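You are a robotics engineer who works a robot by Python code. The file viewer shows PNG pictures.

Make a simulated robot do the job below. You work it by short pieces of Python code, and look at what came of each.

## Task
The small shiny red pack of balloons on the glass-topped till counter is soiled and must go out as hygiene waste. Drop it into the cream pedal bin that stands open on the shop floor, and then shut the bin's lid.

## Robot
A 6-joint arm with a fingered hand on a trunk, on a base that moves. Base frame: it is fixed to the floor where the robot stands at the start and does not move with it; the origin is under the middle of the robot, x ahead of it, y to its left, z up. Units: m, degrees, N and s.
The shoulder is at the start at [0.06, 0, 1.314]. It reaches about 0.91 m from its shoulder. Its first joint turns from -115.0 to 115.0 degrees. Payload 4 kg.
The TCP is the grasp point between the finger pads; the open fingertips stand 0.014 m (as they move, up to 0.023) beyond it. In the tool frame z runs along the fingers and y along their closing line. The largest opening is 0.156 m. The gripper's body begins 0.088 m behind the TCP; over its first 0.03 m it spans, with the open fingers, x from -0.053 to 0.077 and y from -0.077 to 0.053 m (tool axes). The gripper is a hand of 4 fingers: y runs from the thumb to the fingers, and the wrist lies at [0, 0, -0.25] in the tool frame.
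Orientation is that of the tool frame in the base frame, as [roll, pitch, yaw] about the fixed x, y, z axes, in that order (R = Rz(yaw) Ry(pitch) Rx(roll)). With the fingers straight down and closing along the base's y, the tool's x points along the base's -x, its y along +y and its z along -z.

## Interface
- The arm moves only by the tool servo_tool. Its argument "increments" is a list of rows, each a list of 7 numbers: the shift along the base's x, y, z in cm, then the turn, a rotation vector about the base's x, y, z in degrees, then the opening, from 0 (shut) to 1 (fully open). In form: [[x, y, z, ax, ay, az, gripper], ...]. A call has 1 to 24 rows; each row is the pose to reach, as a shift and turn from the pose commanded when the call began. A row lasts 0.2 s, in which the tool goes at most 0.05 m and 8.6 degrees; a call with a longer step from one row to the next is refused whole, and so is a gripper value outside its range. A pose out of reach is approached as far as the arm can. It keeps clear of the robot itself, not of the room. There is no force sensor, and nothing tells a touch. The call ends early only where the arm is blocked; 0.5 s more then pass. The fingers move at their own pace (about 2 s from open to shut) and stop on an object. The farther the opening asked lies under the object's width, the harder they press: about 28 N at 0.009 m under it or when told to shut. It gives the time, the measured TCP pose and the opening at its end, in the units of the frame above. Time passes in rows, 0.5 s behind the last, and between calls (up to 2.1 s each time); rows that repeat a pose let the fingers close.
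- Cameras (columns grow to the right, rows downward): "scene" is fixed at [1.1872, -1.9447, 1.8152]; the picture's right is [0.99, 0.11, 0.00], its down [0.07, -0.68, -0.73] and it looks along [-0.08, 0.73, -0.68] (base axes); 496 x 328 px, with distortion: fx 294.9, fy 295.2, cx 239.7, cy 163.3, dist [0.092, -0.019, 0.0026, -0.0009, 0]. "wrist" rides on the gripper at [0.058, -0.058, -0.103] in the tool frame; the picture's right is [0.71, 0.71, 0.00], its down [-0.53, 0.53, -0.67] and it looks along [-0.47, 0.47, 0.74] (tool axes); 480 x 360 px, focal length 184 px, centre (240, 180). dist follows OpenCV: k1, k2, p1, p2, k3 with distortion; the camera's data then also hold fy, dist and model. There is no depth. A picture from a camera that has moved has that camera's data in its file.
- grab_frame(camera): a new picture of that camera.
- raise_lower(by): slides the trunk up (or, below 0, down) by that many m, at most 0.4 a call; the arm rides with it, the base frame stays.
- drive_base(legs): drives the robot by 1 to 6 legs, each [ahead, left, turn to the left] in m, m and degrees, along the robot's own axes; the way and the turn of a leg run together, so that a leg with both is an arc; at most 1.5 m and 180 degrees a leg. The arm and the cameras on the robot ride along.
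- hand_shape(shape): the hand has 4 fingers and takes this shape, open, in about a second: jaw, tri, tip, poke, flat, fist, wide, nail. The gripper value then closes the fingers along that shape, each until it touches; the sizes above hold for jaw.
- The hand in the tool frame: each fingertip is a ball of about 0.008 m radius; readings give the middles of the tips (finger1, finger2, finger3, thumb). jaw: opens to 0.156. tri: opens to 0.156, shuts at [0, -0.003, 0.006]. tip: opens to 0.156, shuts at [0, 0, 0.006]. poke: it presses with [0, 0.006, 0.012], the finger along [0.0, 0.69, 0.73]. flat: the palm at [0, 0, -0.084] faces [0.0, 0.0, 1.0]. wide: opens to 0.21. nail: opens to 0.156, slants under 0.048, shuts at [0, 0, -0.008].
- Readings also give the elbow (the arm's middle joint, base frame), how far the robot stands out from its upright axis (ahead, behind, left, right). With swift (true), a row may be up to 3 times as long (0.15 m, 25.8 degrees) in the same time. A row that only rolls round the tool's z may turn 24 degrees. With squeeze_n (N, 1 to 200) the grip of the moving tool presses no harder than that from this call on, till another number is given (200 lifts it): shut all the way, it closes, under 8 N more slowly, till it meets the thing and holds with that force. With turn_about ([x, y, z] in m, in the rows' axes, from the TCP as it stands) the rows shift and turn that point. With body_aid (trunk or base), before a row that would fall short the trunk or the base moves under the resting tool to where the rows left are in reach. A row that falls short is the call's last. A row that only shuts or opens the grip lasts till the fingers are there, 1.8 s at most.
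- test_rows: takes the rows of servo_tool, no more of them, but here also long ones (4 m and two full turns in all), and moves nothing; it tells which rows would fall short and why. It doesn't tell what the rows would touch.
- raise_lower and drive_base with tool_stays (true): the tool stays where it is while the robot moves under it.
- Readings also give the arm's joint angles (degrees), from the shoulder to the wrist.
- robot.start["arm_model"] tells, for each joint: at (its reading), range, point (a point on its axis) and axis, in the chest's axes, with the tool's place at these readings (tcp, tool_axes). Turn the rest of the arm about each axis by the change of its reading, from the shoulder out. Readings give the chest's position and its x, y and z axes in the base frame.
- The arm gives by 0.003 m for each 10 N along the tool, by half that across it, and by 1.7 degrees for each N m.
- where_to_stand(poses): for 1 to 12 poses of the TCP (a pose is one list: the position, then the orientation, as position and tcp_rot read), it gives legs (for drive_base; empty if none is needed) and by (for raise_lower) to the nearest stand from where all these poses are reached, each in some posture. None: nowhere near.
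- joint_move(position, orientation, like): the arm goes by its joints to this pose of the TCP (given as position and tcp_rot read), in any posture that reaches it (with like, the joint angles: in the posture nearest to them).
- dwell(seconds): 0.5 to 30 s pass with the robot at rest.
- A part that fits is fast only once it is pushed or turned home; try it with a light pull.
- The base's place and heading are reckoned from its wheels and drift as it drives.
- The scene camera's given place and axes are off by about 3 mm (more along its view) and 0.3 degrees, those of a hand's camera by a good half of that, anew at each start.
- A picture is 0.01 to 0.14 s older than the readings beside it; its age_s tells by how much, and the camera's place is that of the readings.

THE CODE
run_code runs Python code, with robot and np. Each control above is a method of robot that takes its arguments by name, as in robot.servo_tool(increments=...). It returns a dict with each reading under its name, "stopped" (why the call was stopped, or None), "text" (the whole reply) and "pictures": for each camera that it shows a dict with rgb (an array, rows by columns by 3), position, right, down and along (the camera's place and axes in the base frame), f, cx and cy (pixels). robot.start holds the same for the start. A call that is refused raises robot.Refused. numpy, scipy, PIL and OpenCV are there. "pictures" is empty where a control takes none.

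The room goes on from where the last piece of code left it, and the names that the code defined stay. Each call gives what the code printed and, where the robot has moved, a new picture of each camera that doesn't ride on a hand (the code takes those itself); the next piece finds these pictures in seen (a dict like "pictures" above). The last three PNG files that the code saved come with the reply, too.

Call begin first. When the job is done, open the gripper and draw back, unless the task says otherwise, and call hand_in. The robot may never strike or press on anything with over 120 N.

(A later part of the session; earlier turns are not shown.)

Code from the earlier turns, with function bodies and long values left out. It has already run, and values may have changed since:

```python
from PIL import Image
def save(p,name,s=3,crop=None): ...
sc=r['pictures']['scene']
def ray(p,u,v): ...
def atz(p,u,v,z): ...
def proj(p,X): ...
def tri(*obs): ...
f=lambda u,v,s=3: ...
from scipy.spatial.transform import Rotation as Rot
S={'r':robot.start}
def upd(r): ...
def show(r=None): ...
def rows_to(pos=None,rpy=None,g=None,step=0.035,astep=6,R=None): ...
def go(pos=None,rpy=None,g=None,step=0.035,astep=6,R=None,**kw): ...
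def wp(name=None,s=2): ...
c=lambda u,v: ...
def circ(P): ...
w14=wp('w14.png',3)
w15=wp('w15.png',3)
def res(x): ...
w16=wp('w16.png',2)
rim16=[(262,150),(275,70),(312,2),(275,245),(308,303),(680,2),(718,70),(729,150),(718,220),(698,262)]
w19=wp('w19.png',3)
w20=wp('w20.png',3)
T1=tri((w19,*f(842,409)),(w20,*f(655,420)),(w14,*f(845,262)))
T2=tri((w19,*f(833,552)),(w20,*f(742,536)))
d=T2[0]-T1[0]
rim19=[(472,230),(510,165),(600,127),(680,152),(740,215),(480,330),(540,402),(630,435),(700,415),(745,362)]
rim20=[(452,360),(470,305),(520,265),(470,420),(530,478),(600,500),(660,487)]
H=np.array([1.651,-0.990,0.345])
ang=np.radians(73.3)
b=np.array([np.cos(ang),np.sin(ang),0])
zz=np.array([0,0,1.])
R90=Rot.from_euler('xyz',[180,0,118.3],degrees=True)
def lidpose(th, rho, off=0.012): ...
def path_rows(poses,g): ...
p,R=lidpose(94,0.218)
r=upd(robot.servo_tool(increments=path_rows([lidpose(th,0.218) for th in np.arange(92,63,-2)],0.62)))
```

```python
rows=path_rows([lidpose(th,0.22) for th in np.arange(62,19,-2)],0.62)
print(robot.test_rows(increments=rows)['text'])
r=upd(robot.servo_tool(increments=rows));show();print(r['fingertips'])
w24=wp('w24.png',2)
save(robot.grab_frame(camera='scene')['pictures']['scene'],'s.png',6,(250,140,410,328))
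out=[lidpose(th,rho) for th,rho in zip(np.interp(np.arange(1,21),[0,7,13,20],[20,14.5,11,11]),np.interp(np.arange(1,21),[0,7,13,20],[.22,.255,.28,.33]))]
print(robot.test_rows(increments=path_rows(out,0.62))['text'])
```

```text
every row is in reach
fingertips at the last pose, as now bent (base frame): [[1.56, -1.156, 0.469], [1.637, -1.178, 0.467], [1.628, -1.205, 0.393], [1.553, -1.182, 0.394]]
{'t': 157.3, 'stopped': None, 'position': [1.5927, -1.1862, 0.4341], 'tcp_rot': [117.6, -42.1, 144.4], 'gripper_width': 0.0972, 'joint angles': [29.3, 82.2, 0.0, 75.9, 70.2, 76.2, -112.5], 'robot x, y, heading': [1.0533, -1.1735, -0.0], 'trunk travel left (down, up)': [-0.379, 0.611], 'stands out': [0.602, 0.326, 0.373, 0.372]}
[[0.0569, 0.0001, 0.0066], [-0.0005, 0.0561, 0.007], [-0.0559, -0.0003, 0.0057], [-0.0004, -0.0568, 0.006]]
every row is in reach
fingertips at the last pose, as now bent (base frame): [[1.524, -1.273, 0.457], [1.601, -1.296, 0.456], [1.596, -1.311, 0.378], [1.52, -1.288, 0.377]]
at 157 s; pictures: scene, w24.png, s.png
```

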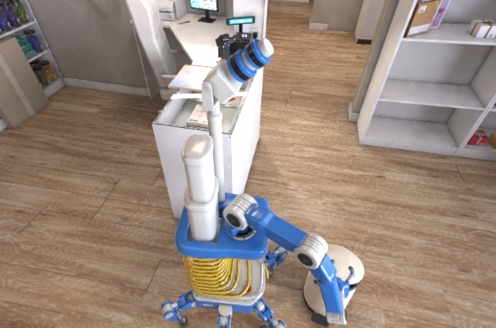

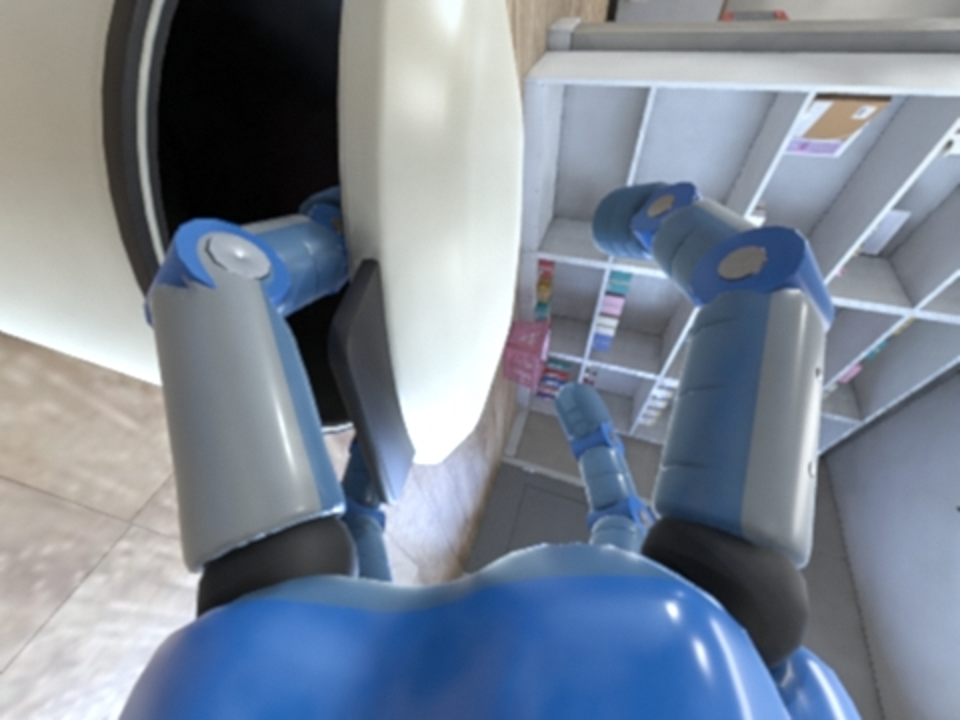

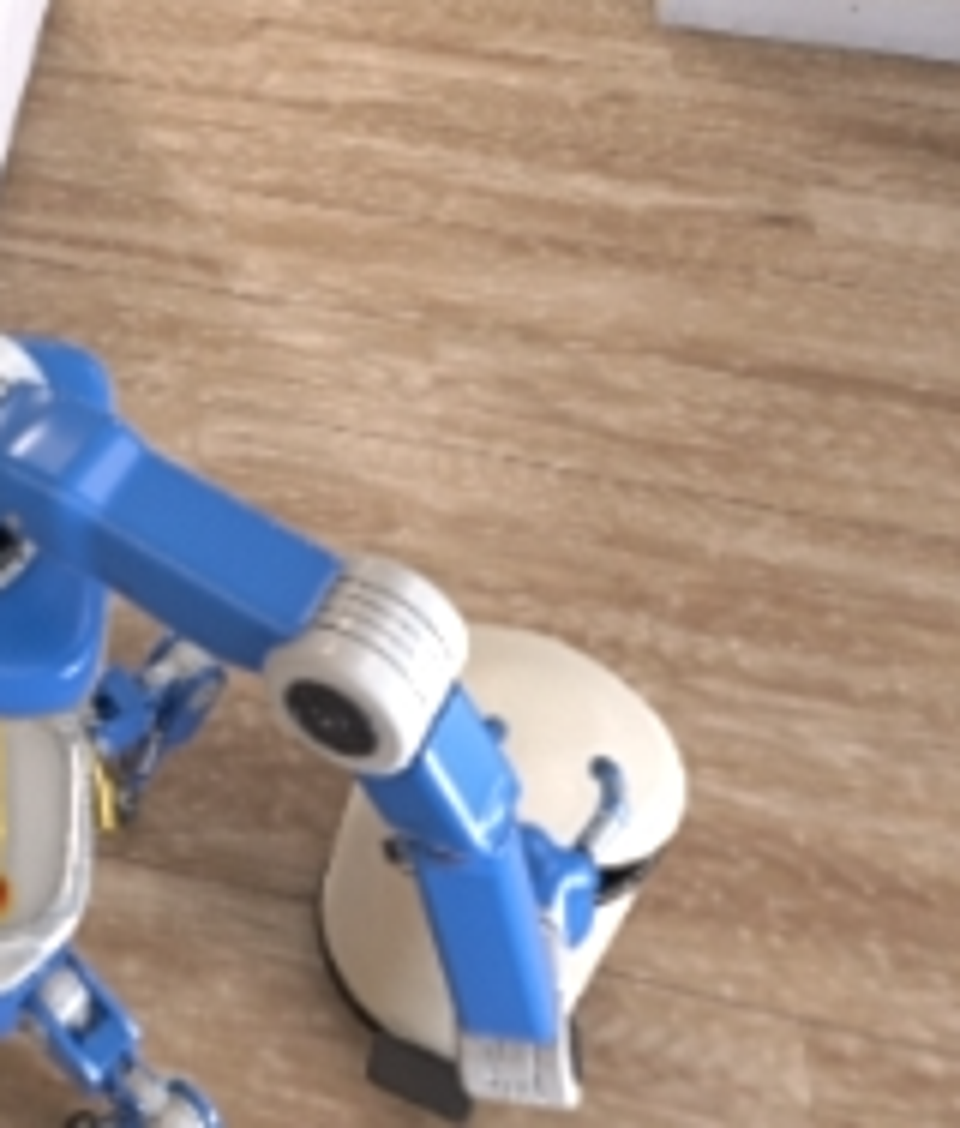

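```python
r=upd(robot.servo_tool(increments=path_rows(out,0.62)));show();print(r['fingertips'])
r=upd(robot.dwell(seconds=1.5))
w25=wp('w25.png',2)
save(robot.grab_frame(camera='scene')['pictures']['scene'],'s.png',6,(250,140,410,328))
```

```text
{'t': 161.8, 'stopped': None, 'position': [1.5583, -1.2982, 0.4185], 'tcp_rot': [105.1, -43.7, 152.5], 'gripper_width': 0.0971, 'joint angles': [43.4, 97.9, 0.0, 50.5, 61.4, 94.1, -107.3], 'robot x, y, heading': [1.0533, -1.1735, -0.0], 'trunk travel left (down, up)': [-0.379, 0.611], 'stands out': [0.564, 0.326, 0.373, 0.408]}
[[0.0569, 0.0001, 0.0066], [-0.0005, 0.0561, 0.007], [-0.0559, -0.0003, 0.0057], [-0.0004, -0.0568, 0.006]]
at 163 s; pictures: scene, w25.png, s.png
```

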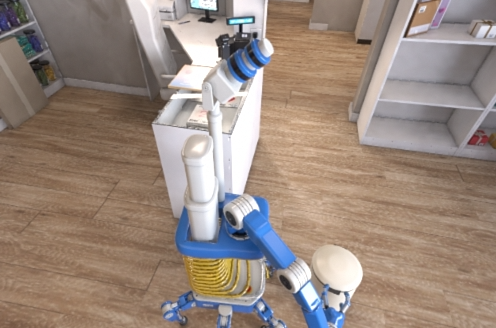

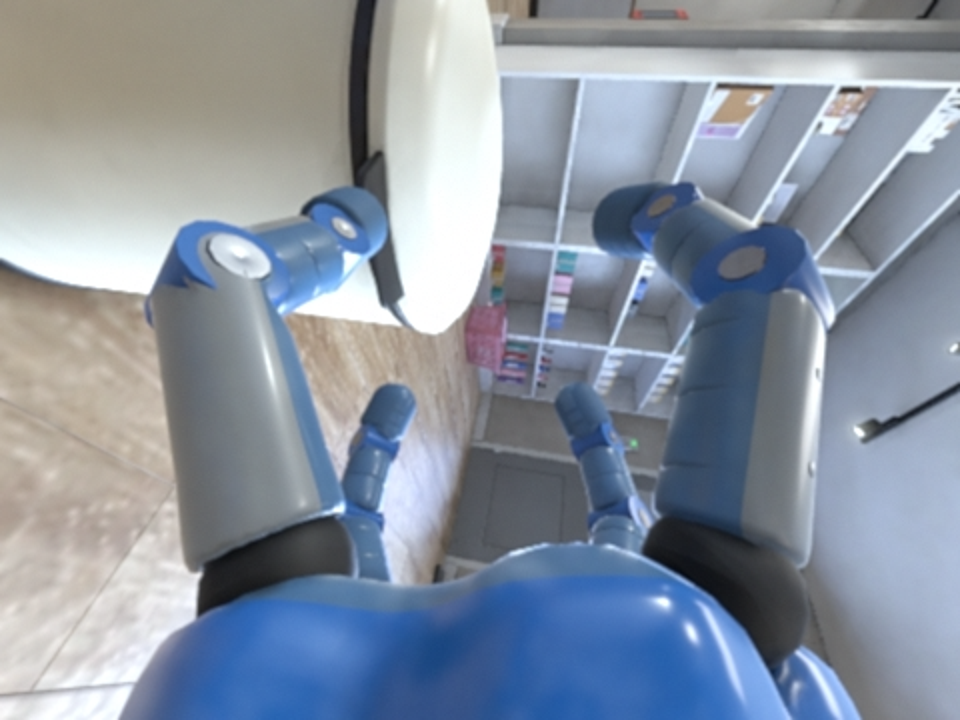

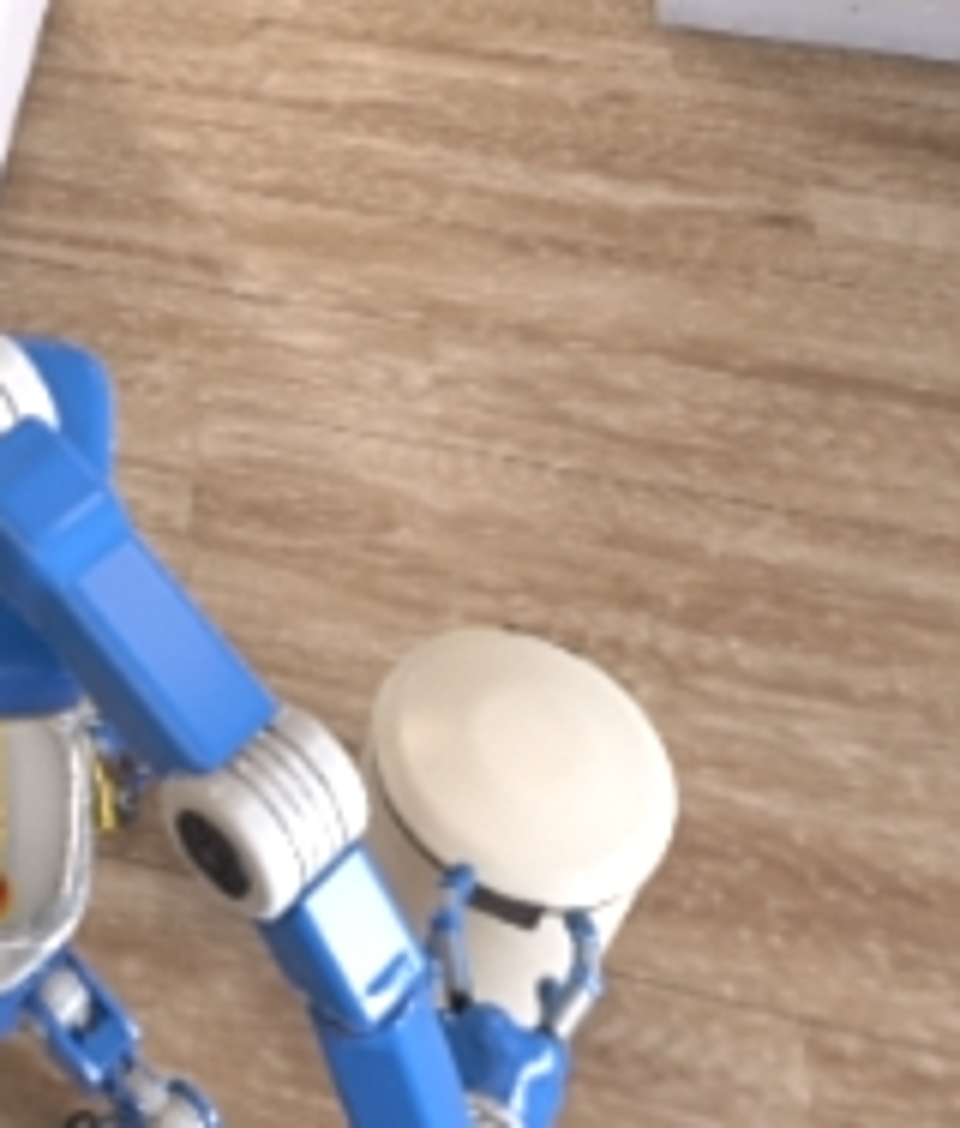

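```python
save(w25,'seam.png',6,(130,0,280,180))
r=upd(robot.raise_lower(by=0.3));show()
r=go([1.50,-1.25,0.8],[180,0,150],g=1.0);show()
r=upd(robot.raise_lower(by=0.15))
r=upd(robot.drive_base(legs=[[-0.35,-0.05,0]]));show()
s2=robot.grab_frame(camera='scene')['pictures']['scene']
Image.fromarray(np.hstack([sc['rgb'],s2['rgb']])).resize((1984,656),Image.BICUBIC).save('cmp.png')
save(np.hstack([sc['rgb'][195:328,280:400],s2['rgb'][195:328,280:400]]),'bin.png',6)
```

```text
{'t': 168.0, 'stopped': None, 'position': [1.5585, -1.2987, 0.719], 'tcp_rot': [105.3, -43.7, 152.6], 'gripper_width': 0.0971, 'joint angles': [43.4, 98.0, 0.0, 50.3, 61.4, 94.1, -107.2], 'robot x, y, heading': [1.0533, -1.1736, -0.0], 'trunk travel left (down, up)': [-0.679, 0.311], 'stands out': [0.564, 0.326, 0.373, 0.408]}
{'t': 171.4, 'stopped': None, 'position': [1.5011, -1.2505, 0.7986], 'tcp_rot': [179.8, 0.0, 150.0], 'gripper_width': 0.1556, 'joint angles': [10.5, 36.4, 0.0, 118.6, 0.4, 24.8, -71.2], 'robot x, y, heading': [1.0533, -1.1736, -0.1], 'trunk travel left (down, up)': [-0.679, 0.311], 'stands out': [0.535, 0.326, 0.373, 0.372]}
{'t': 179.3, 'stopped': None, 'position': [1.1558, -1.3021, 0.9487], 'tcp_rot': [179.8, -0.1, 149.2], 'gripper_width': 0.1556, 'joint angles': [10.5, 36.5, 0.0, 118.7, 0.6, 24.8, -71.2], 'robot x, y, heading': [0.714, -1.223, -0.8], 'trunk travel left (down, up)': [-0.829, 0.161], 'stands out': [0.535, 0.316, 0.373, 0.371]}
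at 179 s; pictures: scene, seam.png, cmp.png, bin.png
```

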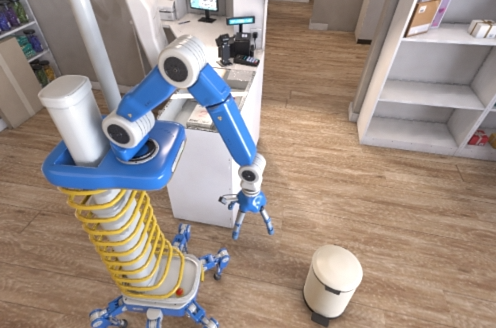

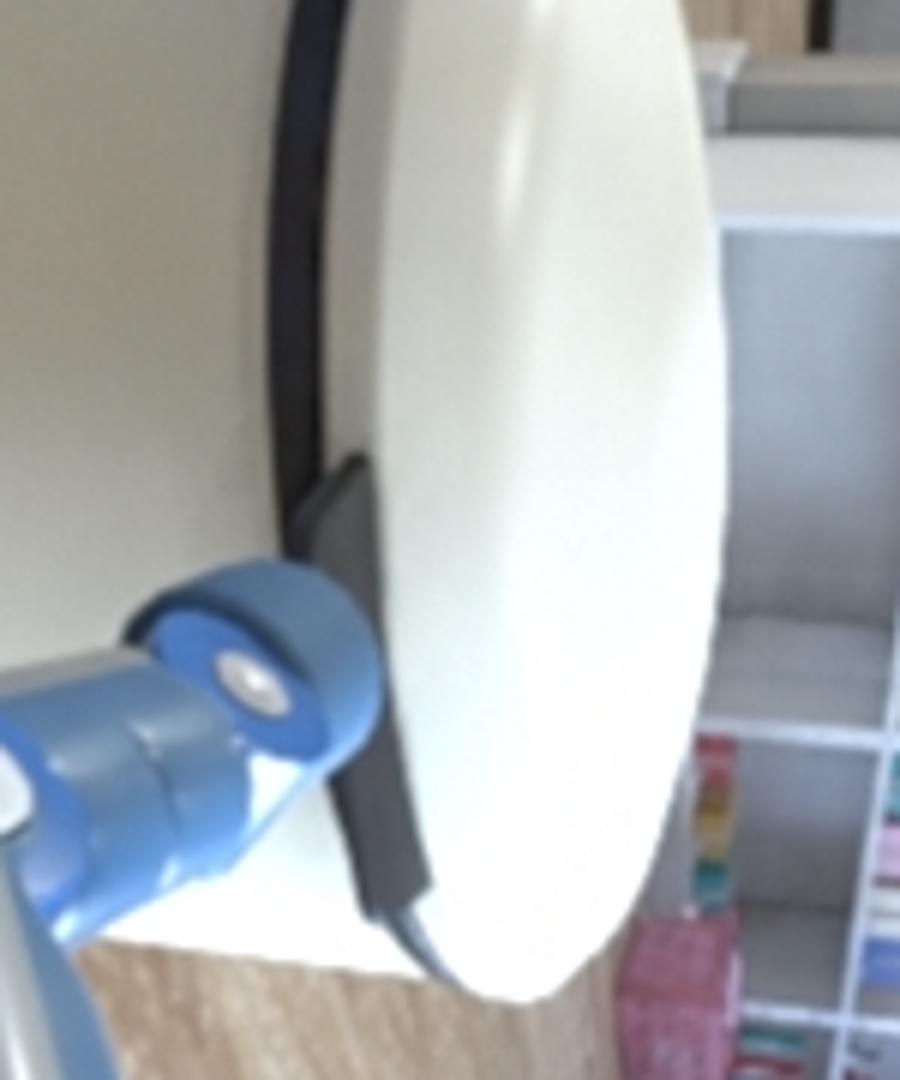

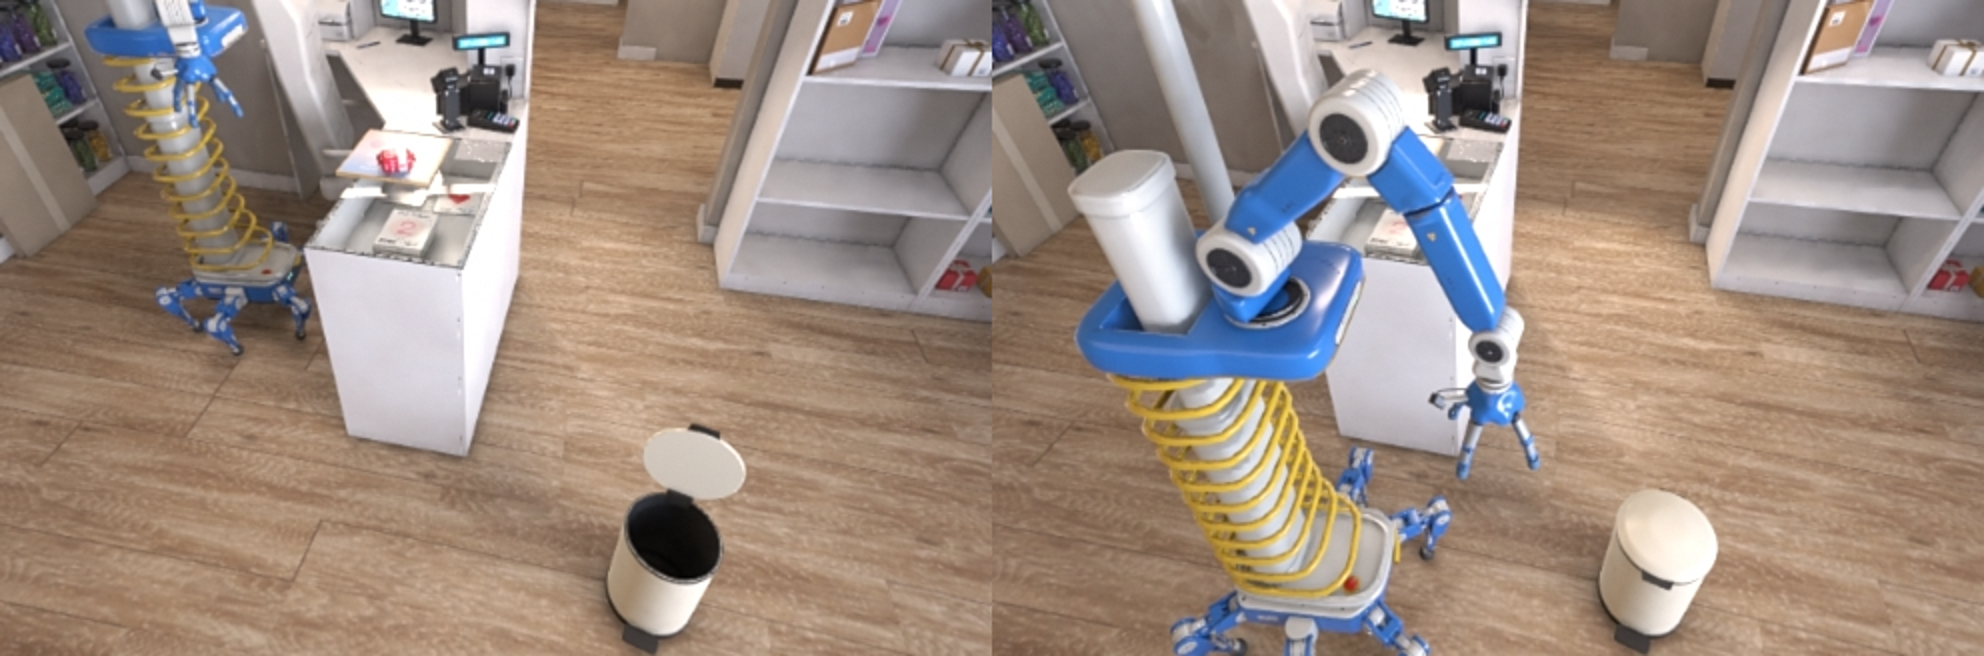

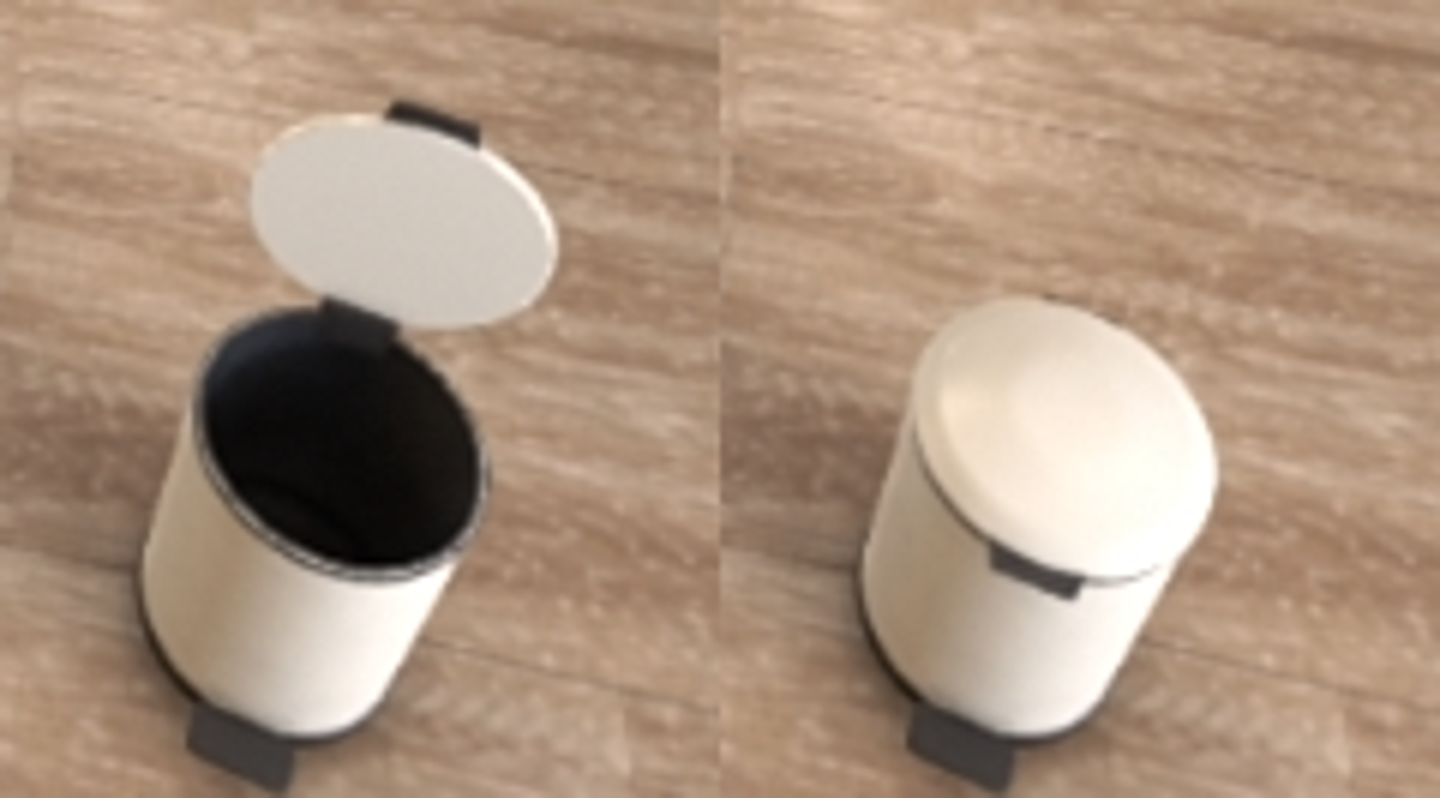

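Request:
hand_in()

```text
Handed in.
```

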